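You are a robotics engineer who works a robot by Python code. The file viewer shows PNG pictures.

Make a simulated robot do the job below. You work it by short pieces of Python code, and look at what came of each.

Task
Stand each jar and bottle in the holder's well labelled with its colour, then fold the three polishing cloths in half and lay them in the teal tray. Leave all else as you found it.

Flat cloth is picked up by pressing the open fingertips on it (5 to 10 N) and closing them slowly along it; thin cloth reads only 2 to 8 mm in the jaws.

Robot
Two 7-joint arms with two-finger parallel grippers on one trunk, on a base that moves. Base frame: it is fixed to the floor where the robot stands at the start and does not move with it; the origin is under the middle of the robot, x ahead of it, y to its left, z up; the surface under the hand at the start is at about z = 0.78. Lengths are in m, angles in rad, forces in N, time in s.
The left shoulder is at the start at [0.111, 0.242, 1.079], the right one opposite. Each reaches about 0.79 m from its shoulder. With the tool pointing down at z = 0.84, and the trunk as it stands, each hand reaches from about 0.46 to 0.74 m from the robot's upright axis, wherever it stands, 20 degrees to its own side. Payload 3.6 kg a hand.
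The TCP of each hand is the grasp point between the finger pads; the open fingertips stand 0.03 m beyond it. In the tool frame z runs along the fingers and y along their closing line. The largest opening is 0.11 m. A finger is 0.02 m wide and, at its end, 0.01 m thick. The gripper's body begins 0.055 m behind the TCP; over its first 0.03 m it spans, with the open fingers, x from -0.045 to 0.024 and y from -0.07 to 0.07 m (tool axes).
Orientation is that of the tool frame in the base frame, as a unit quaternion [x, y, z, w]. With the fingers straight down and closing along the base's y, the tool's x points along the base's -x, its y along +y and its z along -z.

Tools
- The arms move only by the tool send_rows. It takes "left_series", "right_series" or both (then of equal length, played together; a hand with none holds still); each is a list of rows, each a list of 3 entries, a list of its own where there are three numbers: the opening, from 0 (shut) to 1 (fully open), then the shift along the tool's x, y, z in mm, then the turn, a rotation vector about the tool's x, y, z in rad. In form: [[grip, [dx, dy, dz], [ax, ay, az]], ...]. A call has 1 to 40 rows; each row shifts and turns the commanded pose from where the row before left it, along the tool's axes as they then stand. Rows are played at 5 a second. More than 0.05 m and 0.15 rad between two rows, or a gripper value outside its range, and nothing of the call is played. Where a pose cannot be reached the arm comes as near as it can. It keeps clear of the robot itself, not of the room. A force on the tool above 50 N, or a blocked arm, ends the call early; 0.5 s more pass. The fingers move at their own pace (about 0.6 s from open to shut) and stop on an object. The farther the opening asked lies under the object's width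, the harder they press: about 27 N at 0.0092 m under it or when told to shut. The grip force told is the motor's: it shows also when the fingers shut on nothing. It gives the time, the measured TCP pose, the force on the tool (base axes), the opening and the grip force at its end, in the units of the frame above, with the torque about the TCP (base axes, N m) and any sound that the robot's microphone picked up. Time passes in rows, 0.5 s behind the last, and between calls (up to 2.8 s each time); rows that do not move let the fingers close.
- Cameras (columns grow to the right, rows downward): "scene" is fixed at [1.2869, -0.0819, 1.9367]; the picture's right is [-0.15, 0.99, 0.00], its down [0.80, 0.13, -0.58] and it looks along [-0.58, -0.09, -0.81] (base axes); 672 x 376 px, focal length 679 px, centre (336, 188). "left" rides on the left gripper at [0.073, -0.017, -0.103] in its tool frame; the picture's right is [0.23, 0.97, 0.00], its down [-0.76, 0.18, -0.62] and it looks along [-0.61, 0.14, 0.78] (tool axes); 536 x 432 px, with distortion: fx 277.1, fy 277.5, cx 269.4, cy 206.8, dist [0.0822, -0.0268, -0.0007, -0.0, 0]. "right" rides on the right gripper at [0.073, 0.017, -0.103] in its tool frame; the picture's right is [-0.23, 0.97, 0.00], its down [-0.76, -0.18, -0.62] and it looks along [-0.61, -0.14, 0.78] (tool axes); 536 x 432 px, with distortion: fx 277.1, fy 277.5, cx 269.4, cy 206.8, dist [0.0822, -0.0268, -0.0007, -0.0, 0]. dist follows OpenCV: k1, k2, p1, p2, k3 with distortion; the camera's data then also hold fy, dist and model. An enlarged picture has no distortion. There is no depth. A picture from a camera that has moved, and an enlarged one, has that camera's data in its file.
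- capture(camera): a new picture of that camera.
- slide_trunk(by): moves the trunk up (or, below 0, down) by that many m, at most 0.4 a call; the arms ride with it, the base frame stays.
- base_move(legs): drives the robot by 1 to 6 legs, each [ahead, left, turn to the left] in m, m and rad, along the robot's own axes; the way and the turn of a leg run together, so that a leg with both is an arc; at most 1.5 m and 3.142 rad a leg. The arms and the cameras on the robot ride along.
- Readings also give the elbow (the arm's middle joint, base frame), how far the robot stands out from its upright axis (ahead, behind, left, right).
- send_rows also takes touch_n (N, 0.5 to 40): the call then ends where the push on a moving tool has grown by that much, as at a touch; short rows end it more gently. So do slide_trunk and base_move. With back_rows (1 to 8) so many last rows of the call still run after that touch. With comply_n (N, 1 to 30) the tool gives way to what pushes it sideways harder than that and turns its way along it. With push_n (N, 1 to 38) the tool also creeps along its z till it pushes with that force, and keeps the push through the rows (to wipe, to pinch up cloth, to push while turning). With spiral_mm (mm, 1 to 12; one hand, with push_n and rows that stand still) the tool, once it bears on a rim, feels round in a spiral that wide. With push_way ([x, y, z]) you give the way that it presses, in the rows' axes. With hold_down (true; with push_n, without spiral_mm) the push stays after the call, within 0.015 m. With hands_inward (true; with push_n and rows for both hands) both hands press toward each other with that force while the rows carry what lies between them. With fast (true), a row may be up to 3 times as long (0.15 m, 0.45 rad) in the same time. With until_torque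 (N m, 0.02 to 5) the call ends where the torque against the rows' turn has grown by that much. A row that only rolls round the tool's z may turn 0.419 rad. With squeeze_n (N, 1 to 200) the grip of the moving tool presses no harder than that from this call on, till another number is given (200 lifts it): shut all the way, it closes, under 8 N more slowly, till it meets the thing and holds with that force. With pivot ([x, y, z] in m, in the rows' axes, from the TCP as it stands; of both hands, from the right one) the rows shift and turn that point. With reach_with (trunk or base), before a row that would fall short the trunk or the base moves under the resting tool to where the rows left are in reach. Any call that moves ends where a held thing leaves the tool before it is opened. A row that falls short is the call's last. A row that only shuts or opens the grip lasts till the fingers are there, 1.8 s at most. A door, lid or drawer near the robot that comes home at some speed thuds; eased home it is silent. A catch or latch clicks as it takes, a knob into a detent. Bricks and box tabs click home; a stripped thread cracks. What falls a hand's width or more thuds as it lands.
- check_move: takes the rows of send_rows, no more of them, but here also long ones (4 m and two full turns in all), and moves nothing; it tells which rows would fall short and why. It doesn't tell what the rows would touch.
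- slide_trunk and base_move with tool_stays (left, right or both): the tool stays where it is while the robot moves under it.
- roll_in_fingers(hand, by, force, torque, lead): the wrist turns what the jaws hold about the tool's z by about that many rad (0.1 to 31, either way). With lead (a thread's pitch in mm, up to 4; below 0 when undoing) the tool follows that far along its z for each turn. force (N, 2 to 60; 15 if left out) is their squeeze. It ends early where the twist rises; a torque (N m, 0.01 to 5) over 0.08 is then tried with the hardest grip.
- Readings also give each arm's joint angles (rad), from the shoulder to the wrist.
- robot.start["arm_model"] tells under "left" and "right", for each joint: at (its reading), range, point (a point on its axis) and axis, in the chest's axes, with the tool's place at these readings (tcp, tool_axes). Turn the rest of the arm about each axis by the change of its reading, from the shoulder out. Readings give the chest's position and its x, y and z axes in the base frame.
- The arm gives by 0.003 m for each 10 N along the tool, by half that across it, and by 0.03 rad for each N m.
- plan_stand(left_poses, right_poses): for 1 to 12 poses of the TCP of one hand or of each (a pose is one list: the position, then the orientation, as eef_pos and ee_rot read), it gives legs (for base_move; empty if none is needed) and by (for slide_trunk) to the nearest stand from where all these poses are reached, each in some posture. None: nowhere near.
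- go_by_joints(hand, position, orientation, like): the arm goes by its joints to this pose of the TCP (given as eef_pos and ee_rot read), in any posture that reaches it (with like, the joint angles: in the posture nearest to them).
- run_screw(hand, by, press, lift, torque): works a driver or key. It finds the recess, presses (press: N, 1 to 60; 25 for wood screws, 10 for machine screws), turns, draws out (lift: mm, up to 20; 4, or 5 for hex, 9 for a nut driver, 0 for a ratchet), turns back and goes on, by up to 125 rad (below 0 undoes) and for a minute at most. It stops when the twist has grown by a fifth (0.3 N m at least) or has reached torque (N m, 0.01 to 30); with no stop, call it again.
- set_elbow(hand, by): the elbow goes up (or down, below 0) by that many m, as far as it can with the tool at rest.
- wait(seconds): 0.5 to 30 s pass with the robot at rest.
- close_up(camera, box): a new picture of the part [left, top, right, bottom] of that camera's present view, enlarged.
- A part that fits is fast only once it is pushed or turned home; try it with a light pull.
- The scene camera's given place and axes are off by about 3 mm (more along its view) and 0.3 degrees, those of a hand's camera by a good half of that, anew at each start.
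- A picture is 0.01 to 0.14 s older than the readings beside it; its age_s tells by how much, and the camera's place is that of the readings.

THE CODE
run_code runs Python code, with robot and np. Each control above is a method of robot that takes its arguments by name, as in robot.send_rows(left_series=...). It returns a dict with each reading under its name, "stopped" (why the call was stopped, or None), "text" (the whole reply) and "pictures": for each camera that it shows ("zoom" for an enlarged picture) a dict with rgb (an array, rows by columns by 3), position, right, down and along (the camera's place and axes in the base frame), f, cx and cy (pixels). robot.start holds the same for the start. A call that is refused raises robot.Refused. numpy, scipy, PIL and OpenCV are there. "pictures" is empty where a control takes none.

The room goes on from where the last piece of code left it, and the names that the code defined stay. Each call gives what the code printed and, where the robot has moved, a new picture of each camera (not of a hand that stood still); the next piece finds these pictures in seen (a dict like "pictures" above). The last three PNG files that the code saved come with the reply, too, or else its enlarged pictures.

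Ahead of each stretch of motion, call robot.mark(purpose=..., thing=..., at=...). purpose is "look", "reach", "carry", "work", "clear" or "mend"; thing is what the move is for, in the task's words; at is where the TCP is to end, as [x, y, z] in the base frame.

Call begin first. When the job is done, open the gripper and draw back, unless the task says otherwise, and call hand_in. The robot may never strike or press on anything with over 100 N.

Request:
begin()

```text
The code runs in /workdir/runs/start0.
t: 0.0
left_eef_pos: [0.4094, -0.0496, 1.0665]
left_ee_rot: [-0.003, 1.0, 0.002, -0.003]
left_force: [0.0, 0.0, 0.0]
left_ft_torque: [0.0, 0.0, 0.0]
left_finger_gap: 0.11
left_grip_force: 0.0
left_joint angles: [2.398, 0.079, -1.607, 1.632, 2.747, -1.885, 2.145]
left_elbow: [0.3749, 0.237, 1.248]
right_eef_pos: [0.3774, -0.4293, 1.0065]
right_ee_rot: [0.002, 1.0, -0.003, 0.003]
right_force: [0.0, 0.0, 0.0]
right_ft_torque: [0.0, 0.0, 0.0]
right_finger_gap: 0.11
right_grip_force: 0.0
right_joint angles: [1.114, 1.571, -0.436, 2.122, 2.766, -2.489, 1.569]
right_elbow: [0.138, -0.5541, 1.091]
trunk travel left (down, up): [-0.197, 0.566]
robot x, y, heading: [0.0009, 0.0018, -0.0]
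stands out: [0.47, 0.27, 0.3, 0.62]
chest position: [0.0922, -0.0003, 1.084]
chest axes: [[0.9669, 0.0001, -0.255], [0.0, 1.0, 0.0002], [0.255, -0.0002, 0.9669]]
at 0 s; pictures: scene, right, left
```

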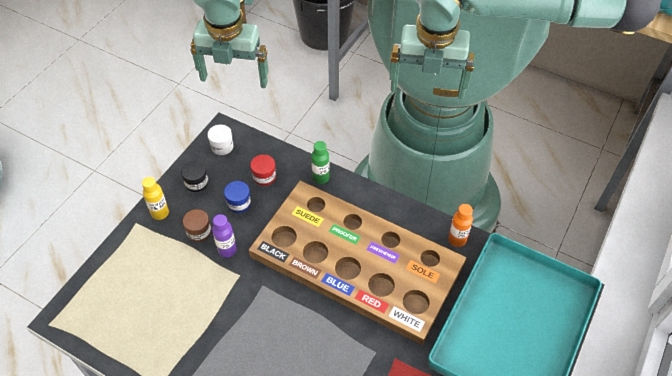

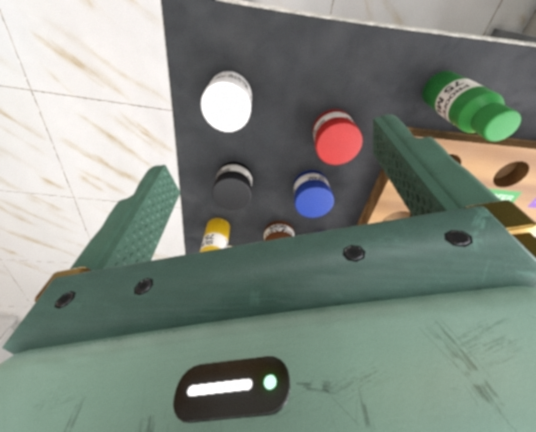

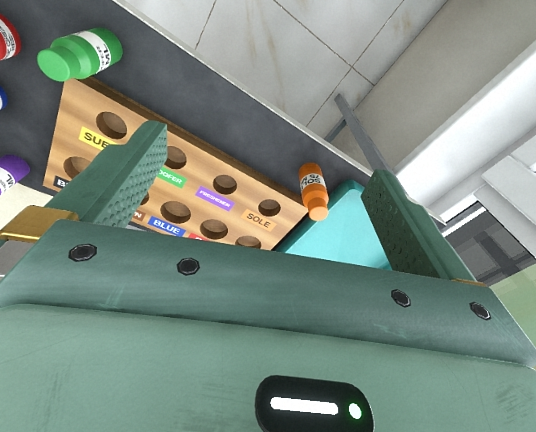

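```python
import numpy as np, cv2
from PIL import Image
print(robot.start.keys())
for k,v in robot.start['pictures'].items():
    print(k,{a:(b if a!='rgb' else b.shape) for a,b in v.items()})
print(robot.start['arm_model'])
z1=robot.close_up(camera='scene',box=[130,100,350,280])
z2=robot.close_up(camera='scene',box=[240,160,500,350])
z3=robot.close_up(camera='scene',box=[0,180,420,376])
for k,v in z1['pictures'].items():
    print(k,{a:(b if a!='rgb' else b.shape) for a,b in v.items()})
```

```text
dict_keys(['stopped', 'text', 't', 'left_eef_pos', 'left_ee_rot', 'left_force', 'left_ft_torque', 'left_finger_gap', 'left_grip_force', 'left_joint angles', 'left_elbow', 'right_eef_pos', 'right_ee_rot', 'right_force', 'right_ft_torque', 'right_finger_gap', 'right_grip_force', 'right_joint angles', 'right_elbow', 'trunk travel left (down, up)', 'robot x, y, heading', 'stands out', 'chest position', 'chest axes', 'pictures', 'arm_model'])
scene {'position': array([ 1.2869, -0.0819,  1.9367]), 'right': array([-0.1546,  0.988 ,  0.    ]), 'down': array([ 0.802 ,  0.1255, -0.584 ]), 'along': array([-0.577 , -0.0903, -0.8118]), 'f': 679.0, 'cx': 336.0, 'cy': 188.0, 'age_s': 0.04, 'rgb': (376, 672, 3)}
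right {'position': array([ 0.3044, -0.4123,  1.109 ]), 'right': array([ 0.2299,  0.9732, -0.0059]), 'down': array([ 0.757 , -0.175 ,  0.6295]), 'along': array([ 0.6117, -0.1493, -0.777 ]), 'f': 277.1, 'cx': 269.4, 'cy': 206.8, 'fy': 277.5, 'dist': array([ 0.0822, -0.0268, -0.0007, -0.    ,  0.    ]), 'model': 'radial', 'age_s': 0.029, 'rgb': (432, 536, 3)}
left {'position': array([ 0.3376, -0.0668,  1.1698]), 'right': array([-0.2338,  0.9723,  0.0042]), 'down': array([0.7633, 0.1809, 0.6202]), 'along': array([ 0.6022,  0.1483, -0.7844]), 'f': 277.1, 'cx': 269.4, 'cy': 206.8, 'fy': 277.5, 'dist': array([ 0.0822, -0.0268, -0.0007, -0.    ,  0.    ]), 'model': 'radial', 'age_s': 0.016, 'rgb': (432, 536, 3)}
{'left': {'at': [2.39896, 0.07854, -1.60797, 1.63206, 2.7475, -1.88583, 2.14536], 'range': [[-1.15192, 2.96706], [-0.40143, 2.56563], [-2.56563, 2.56563], [0.03491, 2.51327], [-2.86234, 2.86234], [-2.86234, 2.86234], [-3.00197, 3.00197]], 'point': [[0.0193, 0.1739, 0.0001], [0.0194, 0.242, 0.0001], [0.0824, 0.2493, 0.0689], [0.2319, 0.2374, 0.2303], [0.2553, 0.1459, 0.2506], [0.2629, -0.0498, 0.2482], [0.2767, -0.0496, 0.195]], 'axis': [[-0.0001, -1.0, 0.0002], [-0.737, 0.0002, 0.6759], [-0.6738, -0.0786, -0.7347], [0.7345, 0.0369, -0.6776], [-0.039, 0.9992, 0.0122], [-0.832, 0.4644, 0.3033], [-0.2502, -0.0036, 0.9682]], 'slides': [False, False, False, False, False, False, False], 'tcp': [0.3104, -0.0491, 0.0643], 'tool_axes': [[-0.9682, -0.0059, -0.2502], [-0.0066, 1.0, 0.002], [0.2502, 0.0036, -0.9682]]}, 'right': {'at': [1.11317, 1.57045, -0.43686, 2.12232, 2.76565, -2.48884, 1.56888], 'range': [[-1.15192, 2.96706], [-0.40143, 2.56563], [-2.56563, 2.56563], [0.03491, 2.51327], [-2.86234, 2.86234], [-2.86234, 2.86234], [-3.00197, 3.00197]], 'point': [[0.0193, -0.1734,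 0.0002], [0.0193, -0.2415, 0.0002], [0.0194, -0.3351, 0.0002], [0.0422, -0.5535, 0.0185], [0.1153, -0.53, 0.0772], [0.2453, -0.4273, 0.1817], [0.2596, -0.4277, 0.1286]], 'axis': [[-0.0001, -1.0, 0.0002], [-0.4413, -0.0002, -0.8974], [0.0003, -1.0, 0.0], [-0.6263, -0.0002, 0.7796], [0.6638, 0.5242, 0.5335], [0.9664, -0.0084, -0.2567], [0.261, -0.0073, -0.9653]], 'slides': [False, False, False, False, False, False, False], 'tcp': [0.2949, -0.4287, -0.0017], 'tool_axes': [[-0.9653, 0.0035, -0.2611], [0.0053, 1.0, -0.0061], [0.261, -0.0073, -0.9653]]}}
zoom {'position': array([ 1.2869, -0.0819,  1.9367]), 'right': array([-0.1546,  0.988 ,  0.    ]), 'down': array([ 0.802 ,  0.1255, -0.584 ]), 'along': array([-0.577 , -0.0903, -0.8118]), 'f': 1418.3, 'cx': 536.5, 'cy': 183.8, 'age_s': 0.04, 'rgb': (376, 672, 3)}
at 0 s; pictures: 002_zoom.png, 003_zoom.png, 004_zoom.png
```

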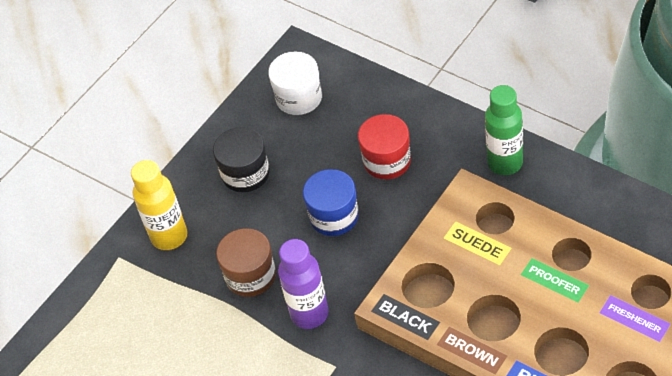

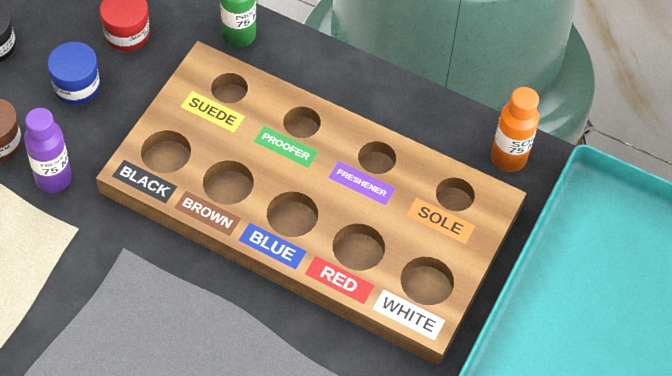

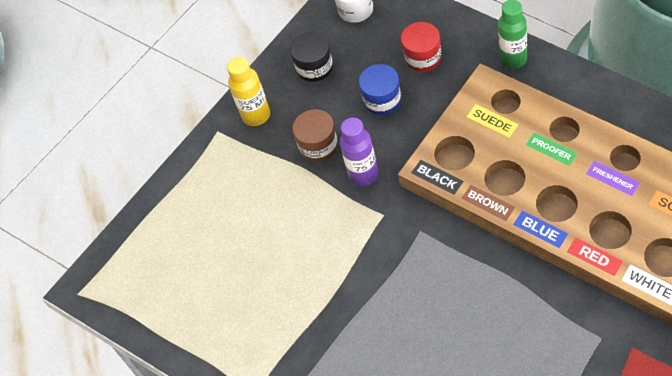

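```python
from scipy.spatial.transform import Rotation as Rot
def ray(p,u,v):
    if 'dist' in p and p.get('dist') is not None and np.any(p['dist']):
        K=np.array([[p['f'],0,p['cx']],[0,p.get('fy',p['f']),p['cy']],[0,0,1.]])
        x,y=cv2.undistortPoints(np.array([[[u,v]]],float),K,np.array(p['dist'],float))[0,0]
    else:
        x=(u-p['cx'])/p['f']; y=(v-p['cy'])/p.get('fy',p['f'])
    d=np.array(p['along'])+x*np.array(p['right'])+y*np.array(p['down'])
    return np.array(p['position'],float),d/np.linalg.norm(d)
def hit(p,u,v,z):
    o,d=ray(p,u,v); return o+d*(z-o[2])/d[2]
def proj(p,P):
    P=np.asarray(P,float); q=P-np.array(p['position'])
    zc=q@np.array(p['along']); x=q@np.array(p['right'])/zc; y=q@np.array(p['down'])/zc
    if 'dist' in p and p.get('dist') is not None:
        k1,k2,p1,p2,k3=p['dist']; r2=x*x+y*y; s=1+k1*r2+k2*r2*r2+k3*r2**3
        x,y=x*s+2*p1*x*y+p2*(r2+2*x*x), y*s+p1*(r2+2*y*y)+2*p2*x*y
        x=np.where((r2>2.2)|(zc<=0),1e3,x)
    return np.stack([p['cx']+p['f']*x,p['cy']+p.get('fy',p['f'])*y],-1)
def tri(obs):
    A=np.zeros((3,3));b=np.zeros(3);R=[]
    for p,u,v in obs:
        o,d=ray(p,u,v);M=np.eye(3)-np.outer(d,d);A+=M;b+=M@o;R.append((o,M))
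    X=np.linalg.solve(A,b);return X,[np.linalg.norm(M@(X-o)) for o,M in R]
def topview(p,z,x0,x1,y0,y1,s=1000,grid=0.05):
    # picture as scene camera: right = +y, down = +x
    ys=y0+(np.arange(int((y1-y0)*s))+.5)/s; xs=x0+(np.arange(int((x1-x0)*s))+.5)/s
    Y,X=np.meshgrid(ys,xs); P=np.stack([X,Y,np.full_like(X,z)],-1)
    uv=proj(p,P).astype(np.float32)
    im=cv2.remap(np.ascontiguousarray(p['rgb']),uv[...,0],uv[...,1],cv2.INTER_CUBIC)
    if grid:
        for x in np.arange(np.ceil(x0/grid)*grid,x1,grid):
            r=int((x-x0)*s); cv2.line(im,(0,r),(8,r),(255,0,255),1); cv2.putText(im,'%.2f'%x,(10,r+4),0,0.35,(255,0,255),1)
        for y in np.arange(np.ceil(y0/grid)*grid,y1,grid):
            c=int((y-y0)*s); cv2.line(im,(c,0),(c,8),(255,0,255),1); cv2.putText(im,'%.2f'%y,(c-14,20),0,0.35,(255,0,255),1)
        for x in np.arange(np.ceil(x0/grid)*grid,x1,grid):
            for y in np.arange(np.ceil(y0/grid)*grid,y1,grid):
                cv2.circle(im,(int((y-y0)*s),int((x-x0)*s)),1,(255,0,255),-1)
    return im
def save(n,im): Image.fromarray(np.ascontiguousarray(im)).save(n)
S0=robot.start['pictures']
save('top.png',topview(S0['scene'],0.78,0.25,1.1,-0.65,0.45))
save('r0.png',cv2.resize(S0['right']['rgb'],None,fx=2,fy=2,interpolation=cv2.INTER_CUBIC))
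save('l0.png',cv2.resize(S0['left']['rgb'],None,fx=2,fy=2,interpolation=cv2.INTER_CUBIC))
```

```text
at 0 s; pictures: top.png, r0.png, l0.png
```

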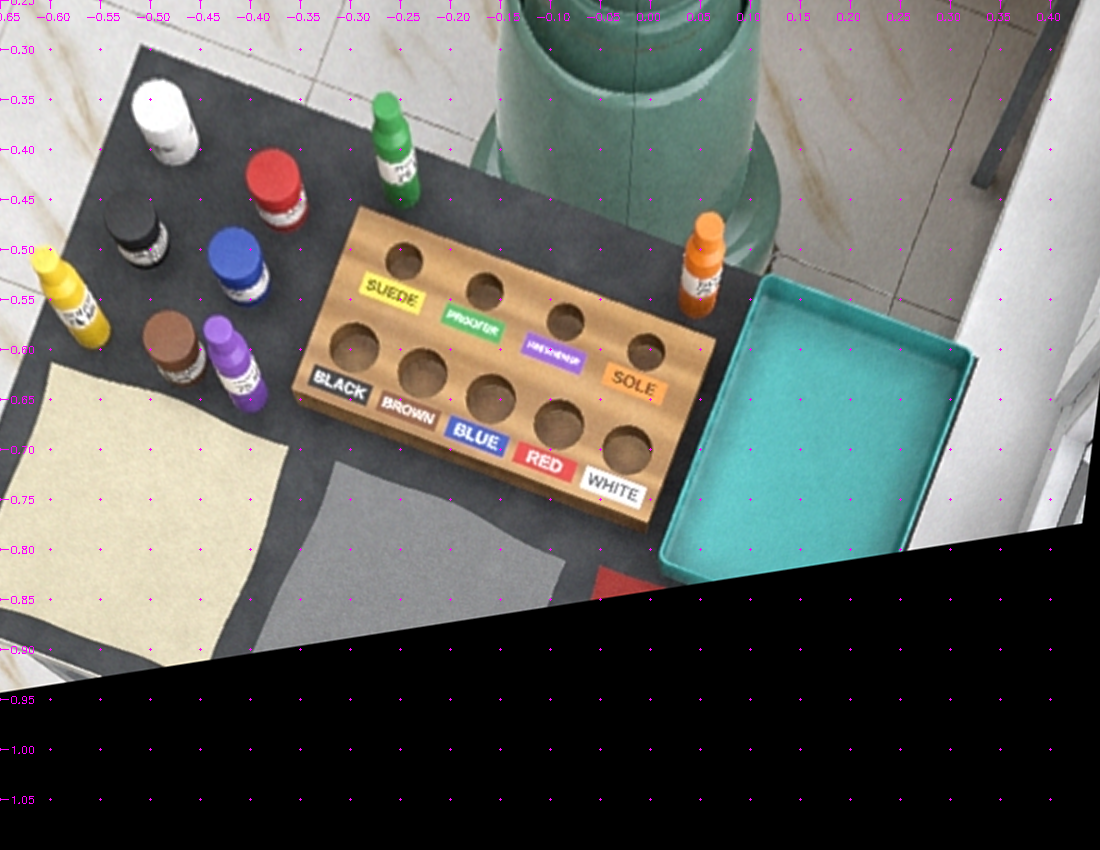

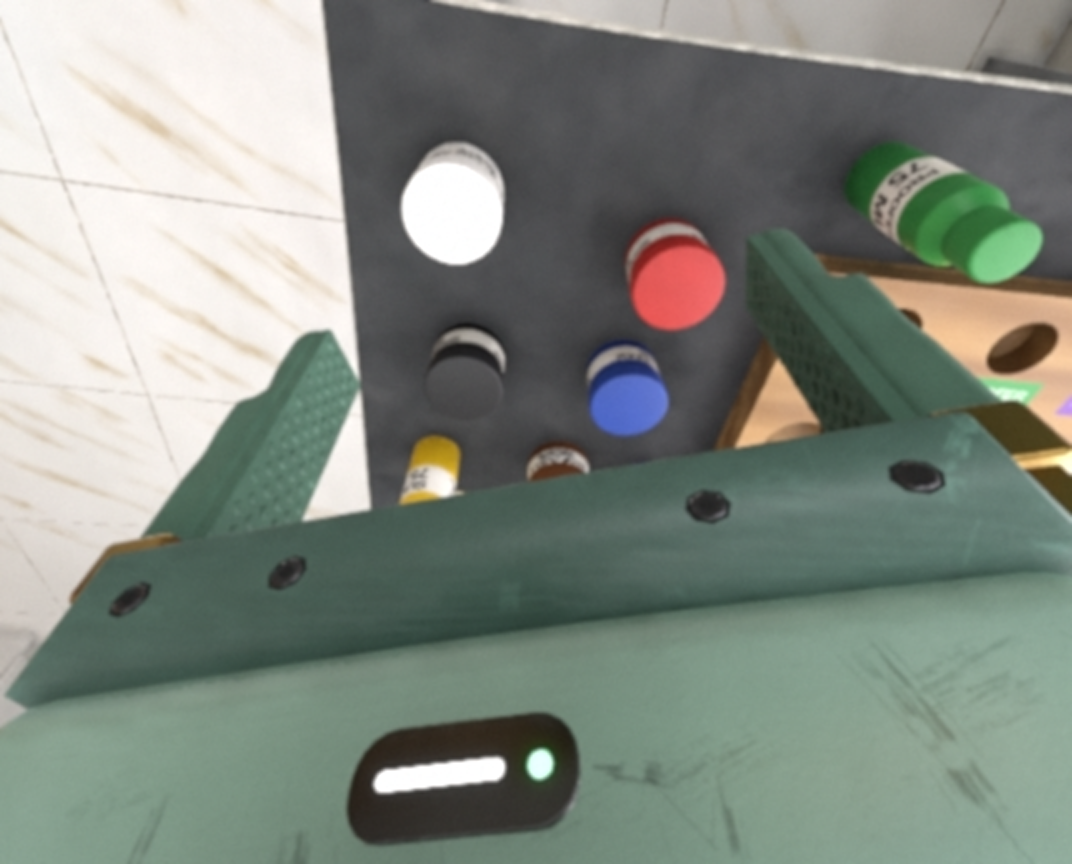

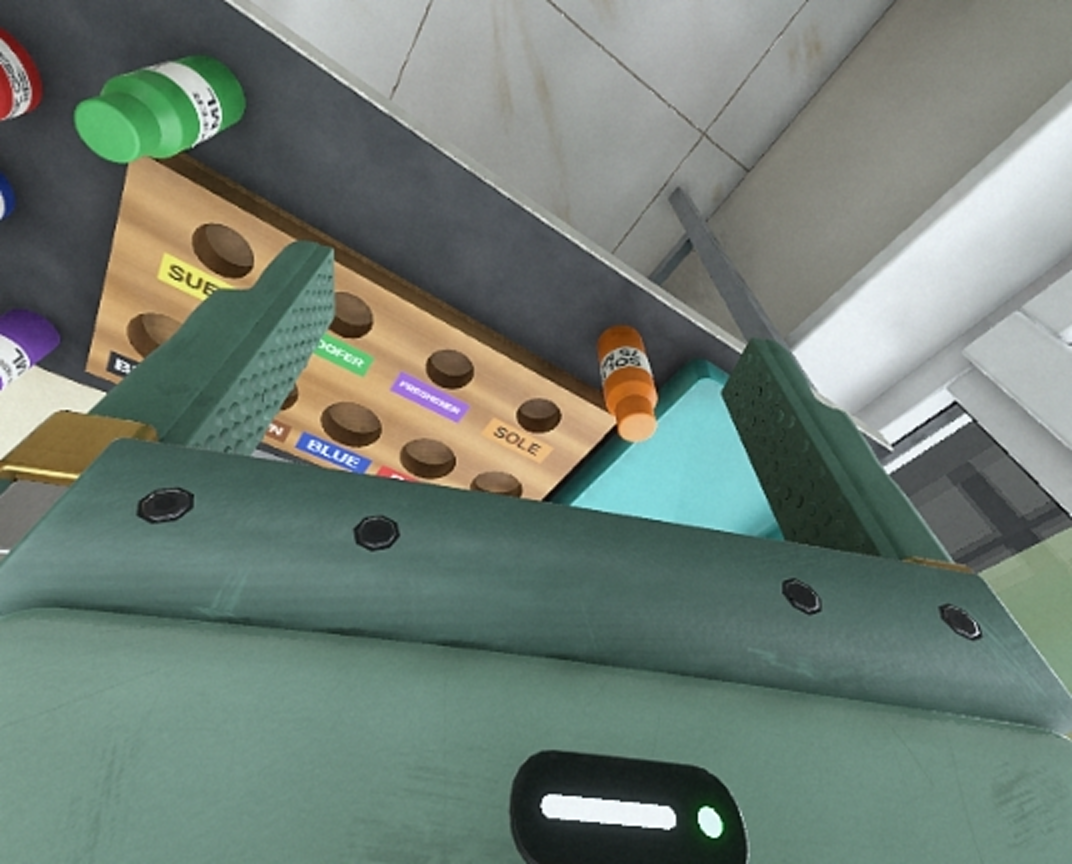

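```python
def mosaic(cam,n=4,region=None):
    base=robot.capture(camera=cam)['pictures'][cam]
    H,W=base['rgb'].shape[:2]
    tiles=[]
    x0,y0,x1,y1=region or (0,0,W,H)
    tw,th=W/n,H/n
    nx=int(np.ceil((x1-x0)/tw*1.05)) if x1-x0>tw else 1; ny=int(np.ceil((y1-y0)/th*1.05)) if y1-y0>th else 1
    for yy in np.linspace(y0,max(y0,y1-th),ny):
        for xx in np.linspace(x0,max(x0,x1-tw),nx):
            z=robot.close_up(camera=cam,box=[int(xx),int(yy),int(xx+tw),int(yy+th)])['pictures']['zoom']
            tiles.append(z)
    return base,tiles
b,t=mosaic('scene',4)
print(len(t),[ (round(z['f']),round(z['cx']),round(z['cy'])) for z in t[:6]])
def stitch(base,tiles,n=4):
    H,W=base['rgb'].shape[:2]
    p=dict(position=tiles[0]['position'],right=tiles[0]['right'],down=tiles[0]['down'],along=tiles[0]['along'],f=base['f']*n,cx=base['cx']*n,cy=base['cy']*n)
    acc=np.zeros((H*n,W*n,3));w=np.zeros((H*n,W*n))
    for z in tiles:
        s=p['f']/z['f']
        M=np.array([[s,0,p['cx']-s*z['cx']],[0,s,p['cy']-s*z['cy']]])
        im=cv2.warpAffine(z['rgb'].astype(np.float32),M,(W*n,H*n),flags=cv2.INTER_LINEAR)
        m=cv2.warpAffine(np.ones(z['rgb'].shape[:2],np.float32),M,(W*n,H*n),flags=cv2.INTER_LINEAR)
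        acc+=im;w+=m
    p['rgb']=np.clip(acc/np.maximum(w,1e-3)[...,None],0,255).astype(np.uint8)
    return p
SC=stitch(b,t)
save('sc_a.png',SC['rgb'][430:1130,500:1500])
save('sc_b.png',SC['rgb'][650:1400,950:2000])
save('sc_c.png',SC['rgb'][780:1504,1500:2500])
```

```text
25 [(2716, 1344, 752), (2716, 840, 752), (2716, 336, 752), (2716, -168, 752), (2716, -672, 752), (2716, 1344, 472)]
at 0 s; pictures: sc_a.png, sc_b.png, sc_c.png
```

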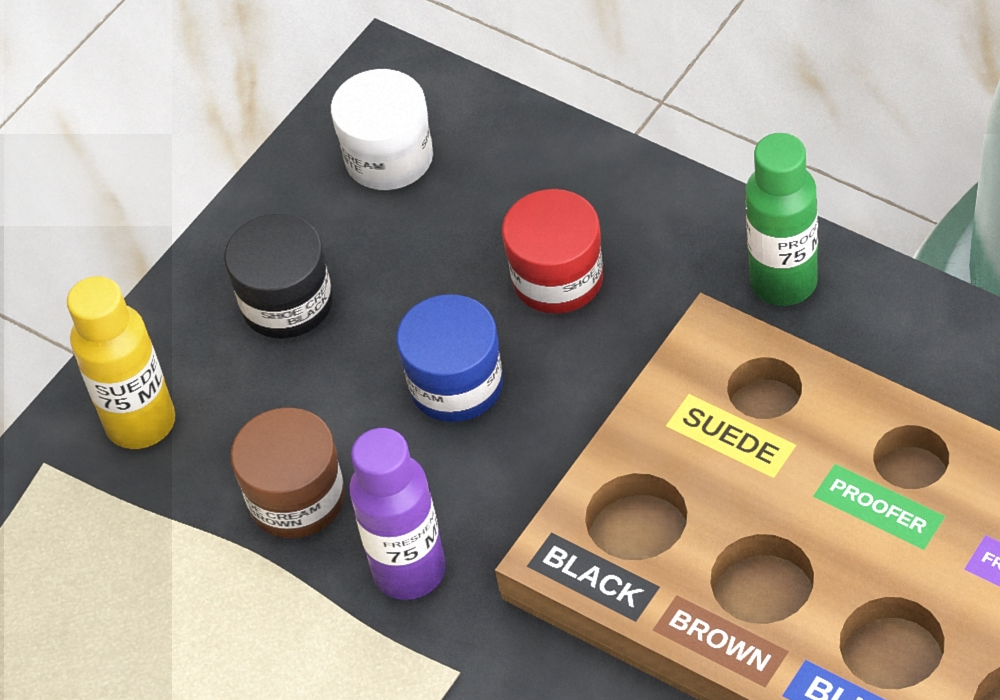

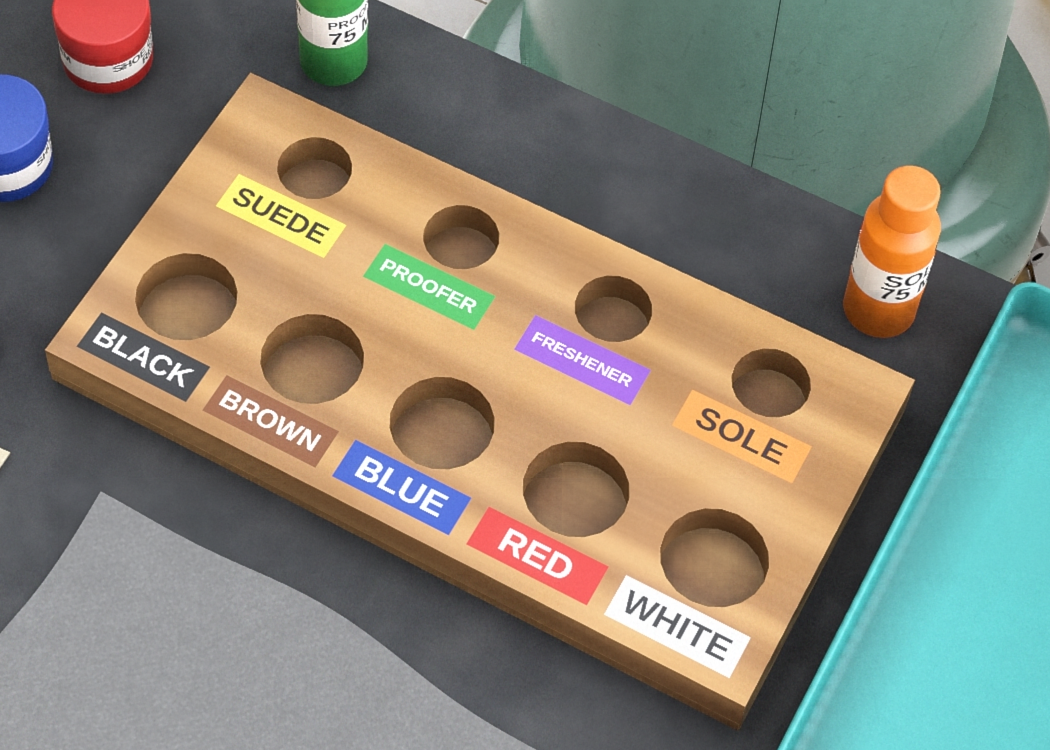

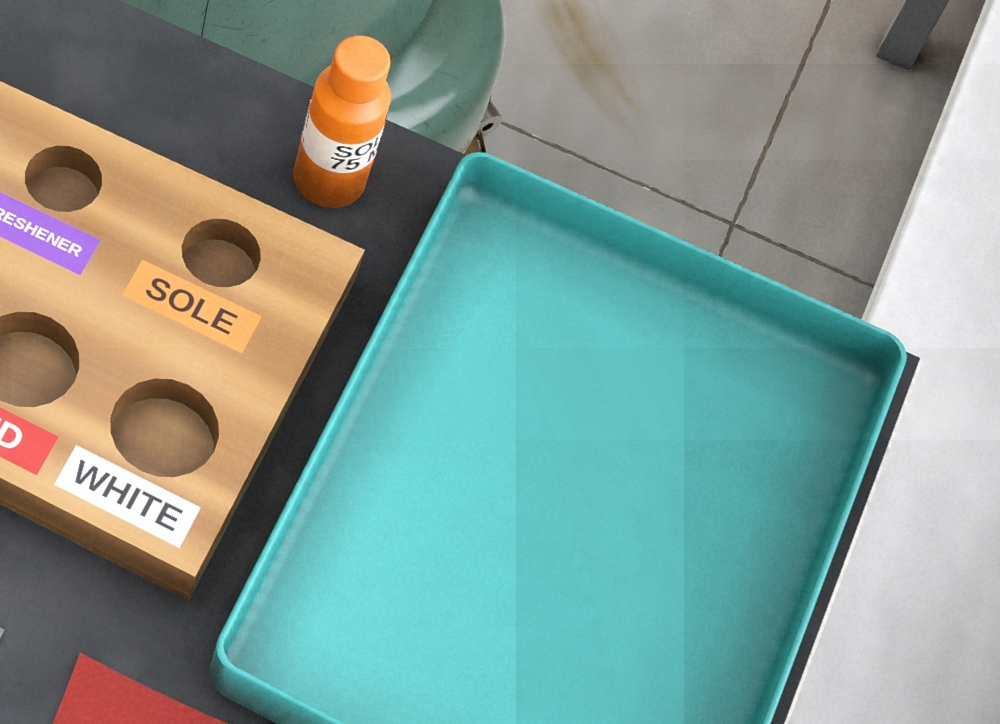

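```python
zr1=robot.close_up(camera='right',box=[170,50,380,250])['pictures']['zoom']
zr2=robot.close_up(camera='right',box=[380,40,536,200])['pictures']['zoom']
zl1=robot.close_up(camera='left',box=[20,10,220,210])['pictures']['zoom']
zl2=robot.close_up(camera='left',box=[150,130,370,270])['pictures']['zoom']
for z in (zr1,zr2,zl1,zl2): print({a:(b if a!='rgb' else b.shape) for a,b in z.items()})
save('zr1.png',cv2.resize(zr1['rgb'],None,fx=2,fy=2,interpolation=cv2.INTER_CUBIC))
save('zl1.png',cv2.resize(zl1['rgb'],None,fx=2,fy=2,interpolation=cv2.INTER_CUBIC))
save('zl2.png',cv2.resize(zl2['rgb'],None,fx=2,fy=2,interpolation=cv2.INTER_CUBIC))
```

```text
{'position': array([ 0.3044, -0.4123,  1.109 ]), 'right': array([ 0.2299,  0.9732, -0.0059]), 'down': array([ 0.757 , -0.175 ,  0.6295]), 'along': array([ 0.6117, -0.1493, -0.777 ]), 'f': 613.3, 'cx': 255.9, 'cy': 338.5, 'age_s': 0.029, 'rgb': (434, 536, 3)}
{'position': array([ 0.3044, -0.4123,  1.109 ]), 'right': array([ 0.2299,  0.9732, -0.0059]), 'down': array([ 0.757 , -0.175 ,  0.6295]), 'along': array([ 0.6117, -0.1493, -0.777 ]), 'f': 777.4, 'cx': -217.1, 'cy': 451.5, 'age_s': 0.029, 'rgb': (434, 536, 3)}
{'position': array([ 0.3376, -0.0668,  1.1698]), 'right': array([-0.2338,  0.9723,  0.0042]), 'down': array([0.7633, 0.1809, 0.6202]), 'along': array([ 0.6022,  0.1483, -0.7844]), 'f': 623.3, 'cx': 589.6, 'cy': 426.6, 'age_s': 0.016, 'rgb': (434, 536, 3)}
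{'position': array([ 0.3376, -0.0668,  1.1698]), 'right': array([-0.2338,  0.9723,  0.0042]), 'down': array([0.7633, 0.1809, 0.6202]), 'along': array([ 0.6022,  0.1483, -0.7844]), 'f': 683.3, 'cx': 290.2, 'cy': 233.3, 'age_s': 0.016, 'rgb': (434, 536, 3)}
at 0 s; pictures: zr1.png, zl1.png, zl2.png
```

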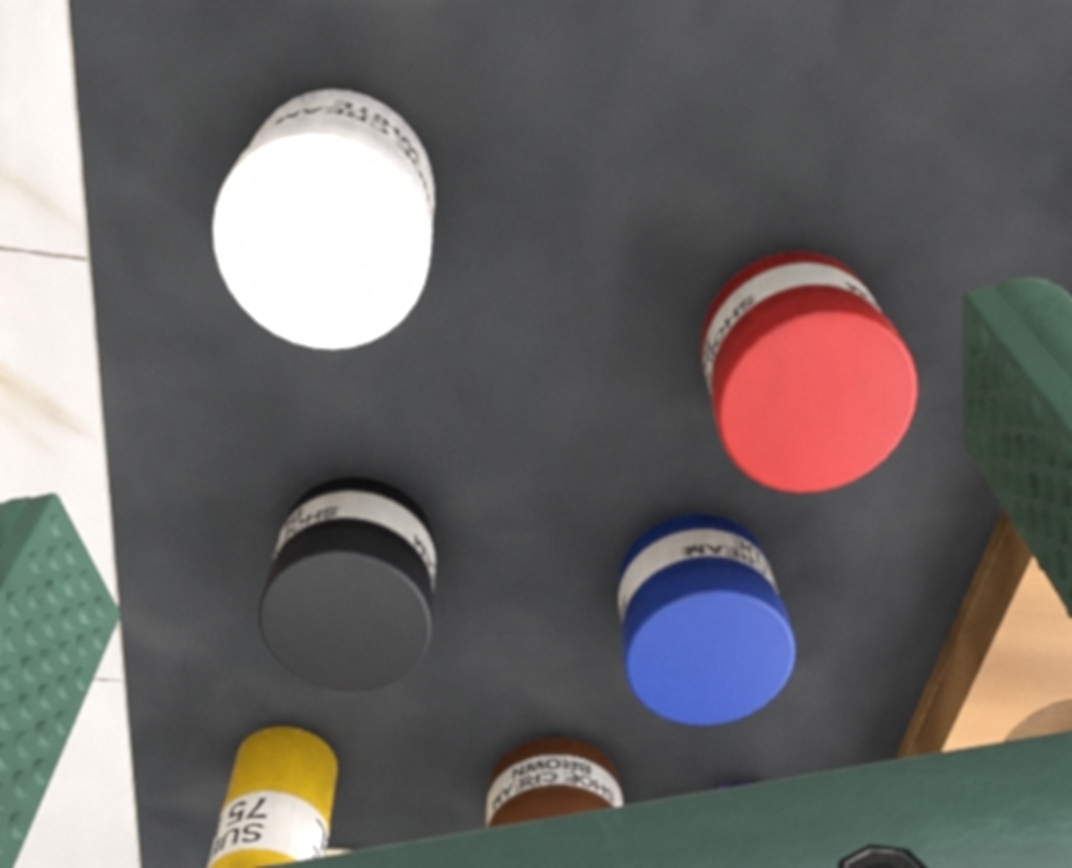

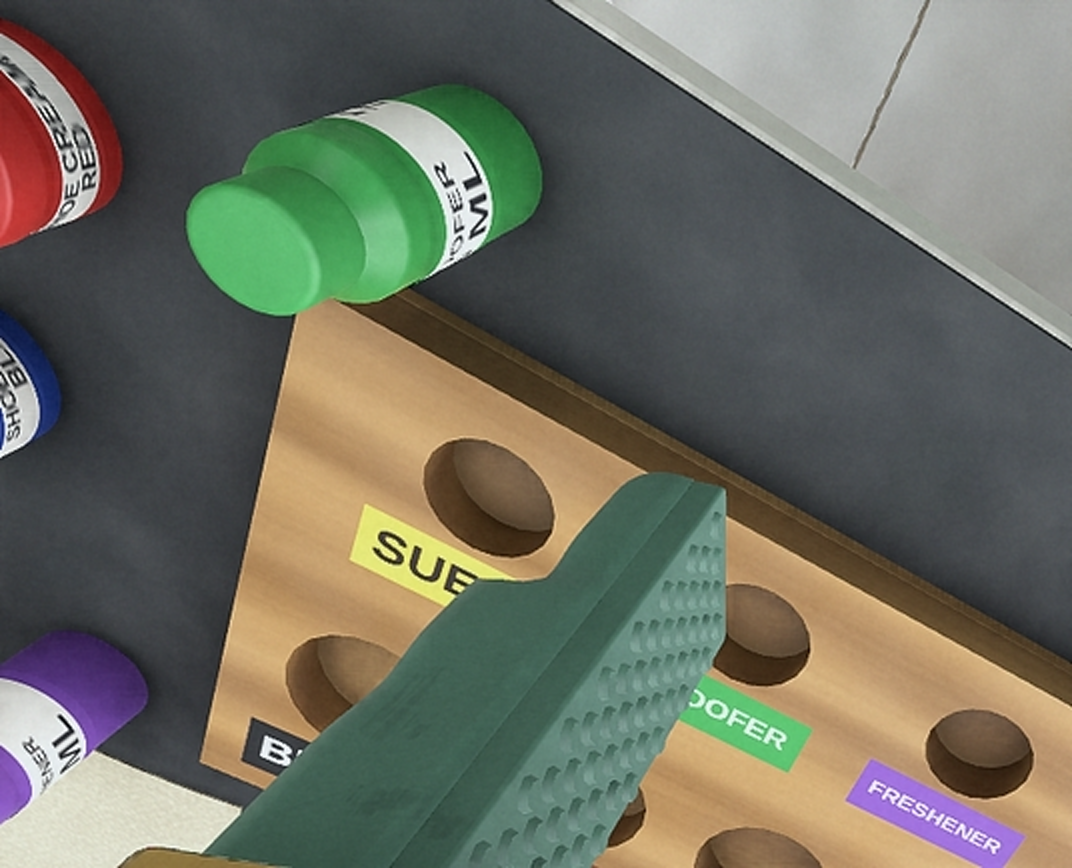

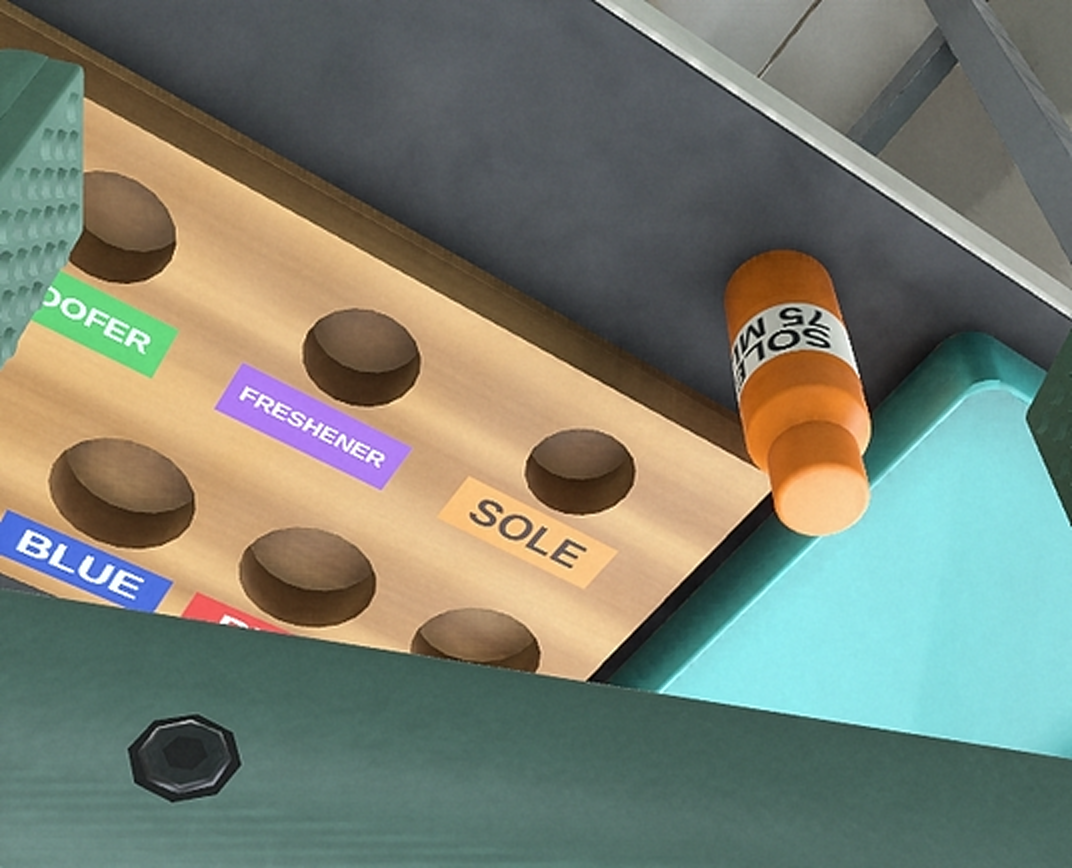

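```python
def A(u,v): return (SC,u+500,v+430)
def B(u,v): return (SC,u+950,v+650)
def C(u,v): return (SC,u+1500,v+780)
def Z(z,u,v): return (z,(u+.5)/2-.5,(v+.5)/2-.5)
np.set_printoptions(precision=4,suppress=True,linewidth=160)
T={
'white':[A(379,109),Z(zr1,323,241)],
'red':[A(551,229),Z(zr1,818,403)],
'black':[A(273,252),Z(zr1,346,620)],
'blue':[A(448,335),Z(zr1,709,657)],
'green':[A(780,153),Z(zl1,254,248),(S0['right'],1006/2,250/2)],
'orange':[B(912,189),Z(zl2,821,498)],
'w_yellow':[B(314.5,168),Z(zl1,489,498)],
'w_purple':[B(613,309),Z(zl2,362,357)],
'w_orange':[B(771,383),Z(zl2,580,472)],
'w_blue':[B(442,423),Z(zl2,122,493)],
'w_red':[B(576,489),Z(zl2,307,577)],
'corner':[B(46,351),Z(zl1,201,763)],
'lab':[B(535,317),Z(zl2,242,364)],
'lab2':[B(633,404),Z(zl2,383,489)],
'lab3':[B(238,175),Z(zl1,366,505)],
}
for k,o in T.items(): print(k,*tri(o))
```

```text
white [ 0.3925 -0.4777  0.8202] [np.float64(0.003078113943799701), np.float64(0.0030781139437998017)]
red [ 0.4598 -0.3681  0.8214] [np.float64(0.0029282482280328717), np.float64(0.002928248228032794)]
black [ 0.4967 -0.5059  0.8236] [np.float64(0.0029468984665076098), np.float64(0.002946898466507683)]
blue [ 0.5342 -0.4053  0.8226] [np.float64(0.003635509514634696), np.float64(0.0036355095146346932)]
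green [ 0.4433 -0.2461  0.881 ] [np.float64(0.003866680987128017), np.float64(0.003980926142951092), np.float64(0.0029534719311592257)]
orange [0.551  0.0498 0.8858] [np.float64(0.0025126923023753756), np.float64(0.002512692302375413)]
w_yellow [ 0.5314 -0.2375  0.8058] [np.float64(0.0035594073443072356), np.float64(0.0035594073443072824)]
w_purple [ 0.5894 -0.0799  0.8061] [np.float64(0.0034614092147306767), np.float64(0.0034614092147306746)]
w_orange [ 0.6185 -0.0012  0.8066] [np.float64(0.0032097452426289473), np.float64(0.0032097452426289187)]
w_blue [ 0.6648 -0.1528  0.8055] [np.float64(0.0036572141576520947), np.float64(0.003657214157652001)]
w_red [ 0.6893 -0.0862  0.8058] [np.float64(0.0035480609367753604), np.float64(0.003548060936775377)]
corner [ 0.6569 -0.3463  0.8057] [np.float64(0.004195271813135053), np.float64(0.004195271813135136)]
lab [ 0.6005 -0.1167  0.8067] [np.float64(0.0034667202788890676), np.float64(0.003466720278889069)]
lab2 [ 0.6409 -0.0651  0.8072] [np.float64(0.0031567844297092753), np.float64(0.0031567844297092497)]
lab3 [ 0.5422 -0.2744  0.8061] [np.float64(0.003972037300017713), np.float64(0.003972037300017822)]
at 0 s; pictures: none, as the robot has not moved
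```

```python
from scipy.optimize import least_squares
def adj(p,d):
    R=Rot.from_rotvec(d[3:6]).as_matrix(); q=dict(p)
    q['position']=np.array(p['position'])+d[:3]
    for k in('right','down','along'): q[k]=R@np.array(p[k])
    return q
def camid(p):
    P=np.array(p['position'])
    return 0 if P[2]>1.8 else (1 if P[1]<-0.3 else 2)
names=list(T)
X0=np.array([tri(T[k])[0] for k in names])
def res(x):
    D=x[:18].reshape(3,6);X=x[18:].reshape(-1,3);r=[]
    for k,P in zip(names,X):
        for p,u,v in T[k]:
            q=adj(p,D[camid(p)]); e=(proj(q,P)-[u,v])/p['f']*np.linalg.norm(P-p['position'])
            r+=list(e/0.0005)
    r+=list(D[0,:3]/0.003)+list(D[0,3:]/0.005)
    for i in(1,2): r+=list(D[i,:3]/0.0025)+list(D[i,3:]/0.004)
    zj=X[:4,2]; r+=list((zj-zj.mean())/0.0003); r.append((X[4,2]-X[5,2])/0.0003)
    zw=X[6:,2]; r+=list((zw-zw.mean())/0.0003)
    return np.array(r)
s=least_squares(res,np.r_[np.zeros(18),X0.ravel()])
D0=s.x[:18].reshape(3,6);print(D0,s.cost)
for k,P in zip(names,s.x[18:].reshape(-1,3)):print(k,P)
SCa=adj(SC,D0[0])
zt=s.x[18:].reshape(-1,3)[6:,2].mean()
def wid(p,a,b,z): return np.linalg.norm(hit(p,*a[1:],z)-hit(p,*b[1:],z))
print('well small',wid(SCa,B(277,168),B(352,168),zt),wid(SCa,B(732,383),B(810,383),zt))
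print('well big',wid(SCa,B(135,297),B(238,297),zt),wid(SCa,B(660,557),B(769,557),zt))
print('lid',wid(SCa,A(502,229),A(600,229),0.822),wid(SCa,A(398,337),A(498,337),0.822))
print('bottle',wid(SCa,A(747,205),A(817,205),0.855),wid(SCa,A(755,155),A(806,155),0.883))
print('table corner',hit(SCa,*A(374,18)[1:],0.78))
print('holder corner top/bottom',hit(SCa,*B(46,351)[1:],zt),hit(SCa,*B(49,379)[1:],0.78),hit(SCa,*B(746,708)[1:],zt),hit(SCa,*B(739,729)[1:],0.78))
```

```text
[[ 0.0018 -0.0002  0.0002  0.0006  0.0009  0.0009]
 [ 0.0014  0.0042 -0.0016  0.0029  0.0017  0.0037]
 [-0.0027 -0.004   0.0016 -0.0038  0.0003 -0.0049]] 13.831683436722168
white [ 0.3936 -0.4746  0.8219]
red [ 0.4601 -0.3656  0.8222]
black [ 0.4977 -0.5033  0.8223]
blue [ 0.5346 -0.4025  0.8223]
green [ 0.4411 -0.2473  0.884 ]
orange [0.5509 0.0474 0.884 ]
w_yellow [ 0.5297 -0.2414  0.8051]
w_purple [ 0.5887 -0.0833  0.805 ]
w_orange [ 0.6183 -0.0043  0.8051]
w_blue [ 0.664  -0.1566  0.805 ]
w_red [ 0.6889 -0.0899  0.805 ]
corner [ 0.6553 -0.3507  0.8051]
lab [ 0.5996 -0.1204  0.8051]
lab2 [ 0.6405 -0.0686  0.8052]
lab3 [ 0.5404 -0.2784  0.8052]
well small 0.03785667361688851 0.03729125912978764
well big 0.050294250137460424 0.04996358029206052
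lid 0.050826967858354936 0.050381091109856356
bottle 0.03546722640344558 0.025520979856544185
table corner [ 0.2956 -0.5093  0.78  ]
holder corner top/bottom [ 0.6551 -0.3508  0.8051] [ 0.6563 -0.3516  0.78  ] [ 0.7851 -0.0029  0.8051] [ 0.7845 -0.0034  0.78  ]
at 0 s; pictures: none, as the robot has not moved
```

```python
from scipy.ndimage import map_coordinates, gaussian_filter
def fitcircle(p,c,z,r0,dr=0.004,angs=None,it=2,fixr=None,sig=0.8,show=None):
    img=gaussian_filter(p['rgb'].astype(float),(sig,sig,0))
    c=np.array(c[:2],float);r=r0
    angs=np.radians(np.arange(0,360,5)) if angs is None else np.radians(angs)
    for k in range(it):
        rs=np.arange(r-dr,r+dr,0.0001);pts=[];wt=[]
        for a in angs:
            P=np.stack([c[0]+rs*np.cos(a),c[1]+rs*np.sin(a),np.full_like(rs,z)],-1)
            uv=proj(p,P)
            if uv.min()<0 or uv[:,0].max()>img.shape[1]-1 or uv[:,1].max()>img.shape[0]-1: continue
            v=np.stack([map_coordinates(img[...,j],[uv[:,1],uv[:,0]],order=1) for j in range(3)],-1)
            g=np.linalg.norm(np.gradient(gaussian_filter(v,(2,0)),axis=0),axis=1)
            i=np.argmax(g);pts.append(P[i,:2]);wt.append(g[i])
        pts=np.array(pts)
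        f=lambda x:np.linalg.norm(pts-x[:2],axis=1)-(fixr or x[2])
        s=least_squares(f,np.r_[c,r],loss='cauchy',f_scale=0.0002,x_scale=0.001)
        c=s.x[:2];r=fixr or s.x[2];dr=max(dr/2,0.0012)
    e=f(s.x)
    return np.r_[c,z],r,np.median(abs(e)),np.mean(abs(e)<0.0004)
WZ=0.805
wells={}
for k,(uv,r) in dict(yellow=((314.5,168),.0187),green=((461,237),.0187),purple=((613,309),.0187),orange=((771,383),.0187),black=((186,296),.025),brown=((312,358),.025),blue=((442,423),.025),red=((576,489),.025),white=((714,557),.025)).items():
    c=hit(SCa,*B(*uv)[1:],WZ);o=fitcircle(SCa,c,WZ,r,0.002);wells[k]=o[0];print(k,o)
tops={}
for k,(uv,r,z) in dict(white=(A(379,109),.024,.822),red=(A(551,229),.024,.822),black=(A(273,252),.024,.822),blue=(A(448,335),.024,.822),brown=(A(284,450),.024,.822),green=(A(780,153),.012,.884),orange=(B(912,189),.012,.884),yellow=(A(94,298),.012,.884),purple=(A(380,452),.012,.884)).items():
    c=hit(SCa,*uv[1:],z);o=fitcircle(SCa,c,z,r,0.002);tops[k]=o[0];print(k,o)
for k in tops:
    r=0.023 if tops[k][2]<.85 else 0.017
    print('base',k,fitcircle(SCa,tops[k],0.781,r,0.003,angs=np.arange(-50,110,5)))
save('t1.png',topview(SCa,0.822,0.35,0.68,-0.6,-0.3,s=3000))
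save('t2.png',topview(SCa,0.78,0.35,0.68,-0.6,-0.3,s=3000))
```

```text
yellow (array([ 0.5294, -0.2416,  0.805 ]), np.float64(0.01881850692866816), np.float64(9.138532675914517e-05), np.float64(1.0))
green (array([ 0.5589, -0.1626,  0.805 ]), np.float64(0.01879980900505807), np.float64(7.078559010038551e-05), np.float64(1.0))
purple (array([ 0.5884, -0.0836,  0.805 ]), np.float64(0.01881694802322586), np.float64(7.67043650440509e-05), np.float64(1.0))
orange (array([ 0.6179, -0.0046,  0.805 ]), np.float64(0.01879740599430104), np.float64(7.190963142072147e-05), np.float64(1.0))
black (array([ 0.614 , -0.2904,  0.805 ]), np.float64(0.02479112874387908), np.float64(8.635481253851246e-05), np.float64(1.0))
brown (array([ 0.639 , -0.2236,  0.805 ]), np.float64(0.024823529824199702), np.float64(9.722045266002434e-05), np.float64(1.0))
blue (array([ 0.6639, -0.1569,  0.805 ]), np.float64(0.02479205243626821), np.float64(9.576539306920158e-05), np.float64(1.0))
red (array([ 0.6889, -0.0901,  0.805 ]), np.float64(0.024785096448050912), np.float64(9.102023570008166e-05), np.float64(1.0))
white (array([ 0.7138, -0.0233,  0.805 ]), np.float64(0.024812830829243526), np.float64(9.000793293642215e-05), np.float64(1.0))
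white (array([ 0.3928, -0.4731,  0.822 ]), np.float64(0.023852190966164193), np.float64(0.00041808665946978067), np.float64(0.5))
red (array([ 0.4582, -0.3662,  0.822 ]), np.float64(0.024838620084218044), np.float64(0.00010086401997243775), np.float64(0.9305555555555556))
black (array([ 0.4962, -0.5039,  0.822 ]), np.float64(0.024553237558400814), np.float64(0.0002852106079299574), np.float64(0.625))
blue (array([ 0.5334, -0.4032,  0.822 ]), np.float64(0.02476057625303586), np.float64(0.00014628235253300037), np.float64(0.9722222222222222))
brown (array([ 0.6135, -0.466 ,  0.822 ]), np.float64(0.02459961501817924), np.float64(0.000125690284912593), np.float64(0.9027777777777778))
green (array([ 0.4406, -0.2475,  0.884 ]), np.float64(0.012833826932718806), np.float64(0.00012010255871942963), np.float64(0.7916666666666666))
orange (array([0.5502, 0.0475, 0.884 ]), np.float64(0.012843901518420563), np.float64(9.524821483986728e-05), np.float64(0.9305555555555556))
yellow (array([ 0.5809, -0.5582,  0.884 ]), np.float64(0.012889725192630444), np.float64(8.398001896376805e-05), np.float64(0.9166666666666666))
purple (array([ 0.6449, -0.4   ,  0.884 ]), np.float64(0.012783565325192744), np.float64(8.585320990066835e-05), np.float64(0.9583333333333334))
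base white (array([ 0.3934, -0.4753,  0.781 ]), np.float64(0.024054966137661022), np.float64(7.715811564364301e-05), np.float64(1.0))
base red (array([ 0.4529, -0.3683,  0.781 ]), np.float64(0.024784566926755063), np.float64(6.621146894903417e-05), np.float64(1.0))
base black (array([ 0.4915, -0.5069,  0.781 ]), np.float64(0.024591003177518334), np.float64(5.811652900048446e-05), np.float64(1.0))
base blue (array([ 0.5286, -0.4057,  0.781 ]), np.float64(0.02478452623480663), np.float64(4.5183501896617004e-05), np.float64(1.0))
base brown (array([ 0.6093, -0.4687,  0.781 ]), np.float64(0.02486004177502593), np.float64(4.127179485056802e-05), np.float64(1.0))
base green (array([ 0.4423, -0.2471,  0.781 ]), np.float64(0.017962284628462187), np.float64(7.806863723369348e-05), np.float64(1.0))
base orange (array([0.5515, 0.0471, 0.781 ]), np.float64(0.018300227136538852), np.float64(6.377202396603415e-05), np.float64(0.90625))
base yellow (array([ 0.5824, -0.5572,  0.781 ]), np.float64(0.017991629462838745), np.float64(4.528143382047031e-05), np.float64(1.0))
base purple (array([ 0.6465, -0.3995,  0.781 ]), np.float64(0.017834877912745118), np.float64(6.247893596314155e-05), np.float64(1.0))
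at 0 s; pictures: t1.png, t2.png
```

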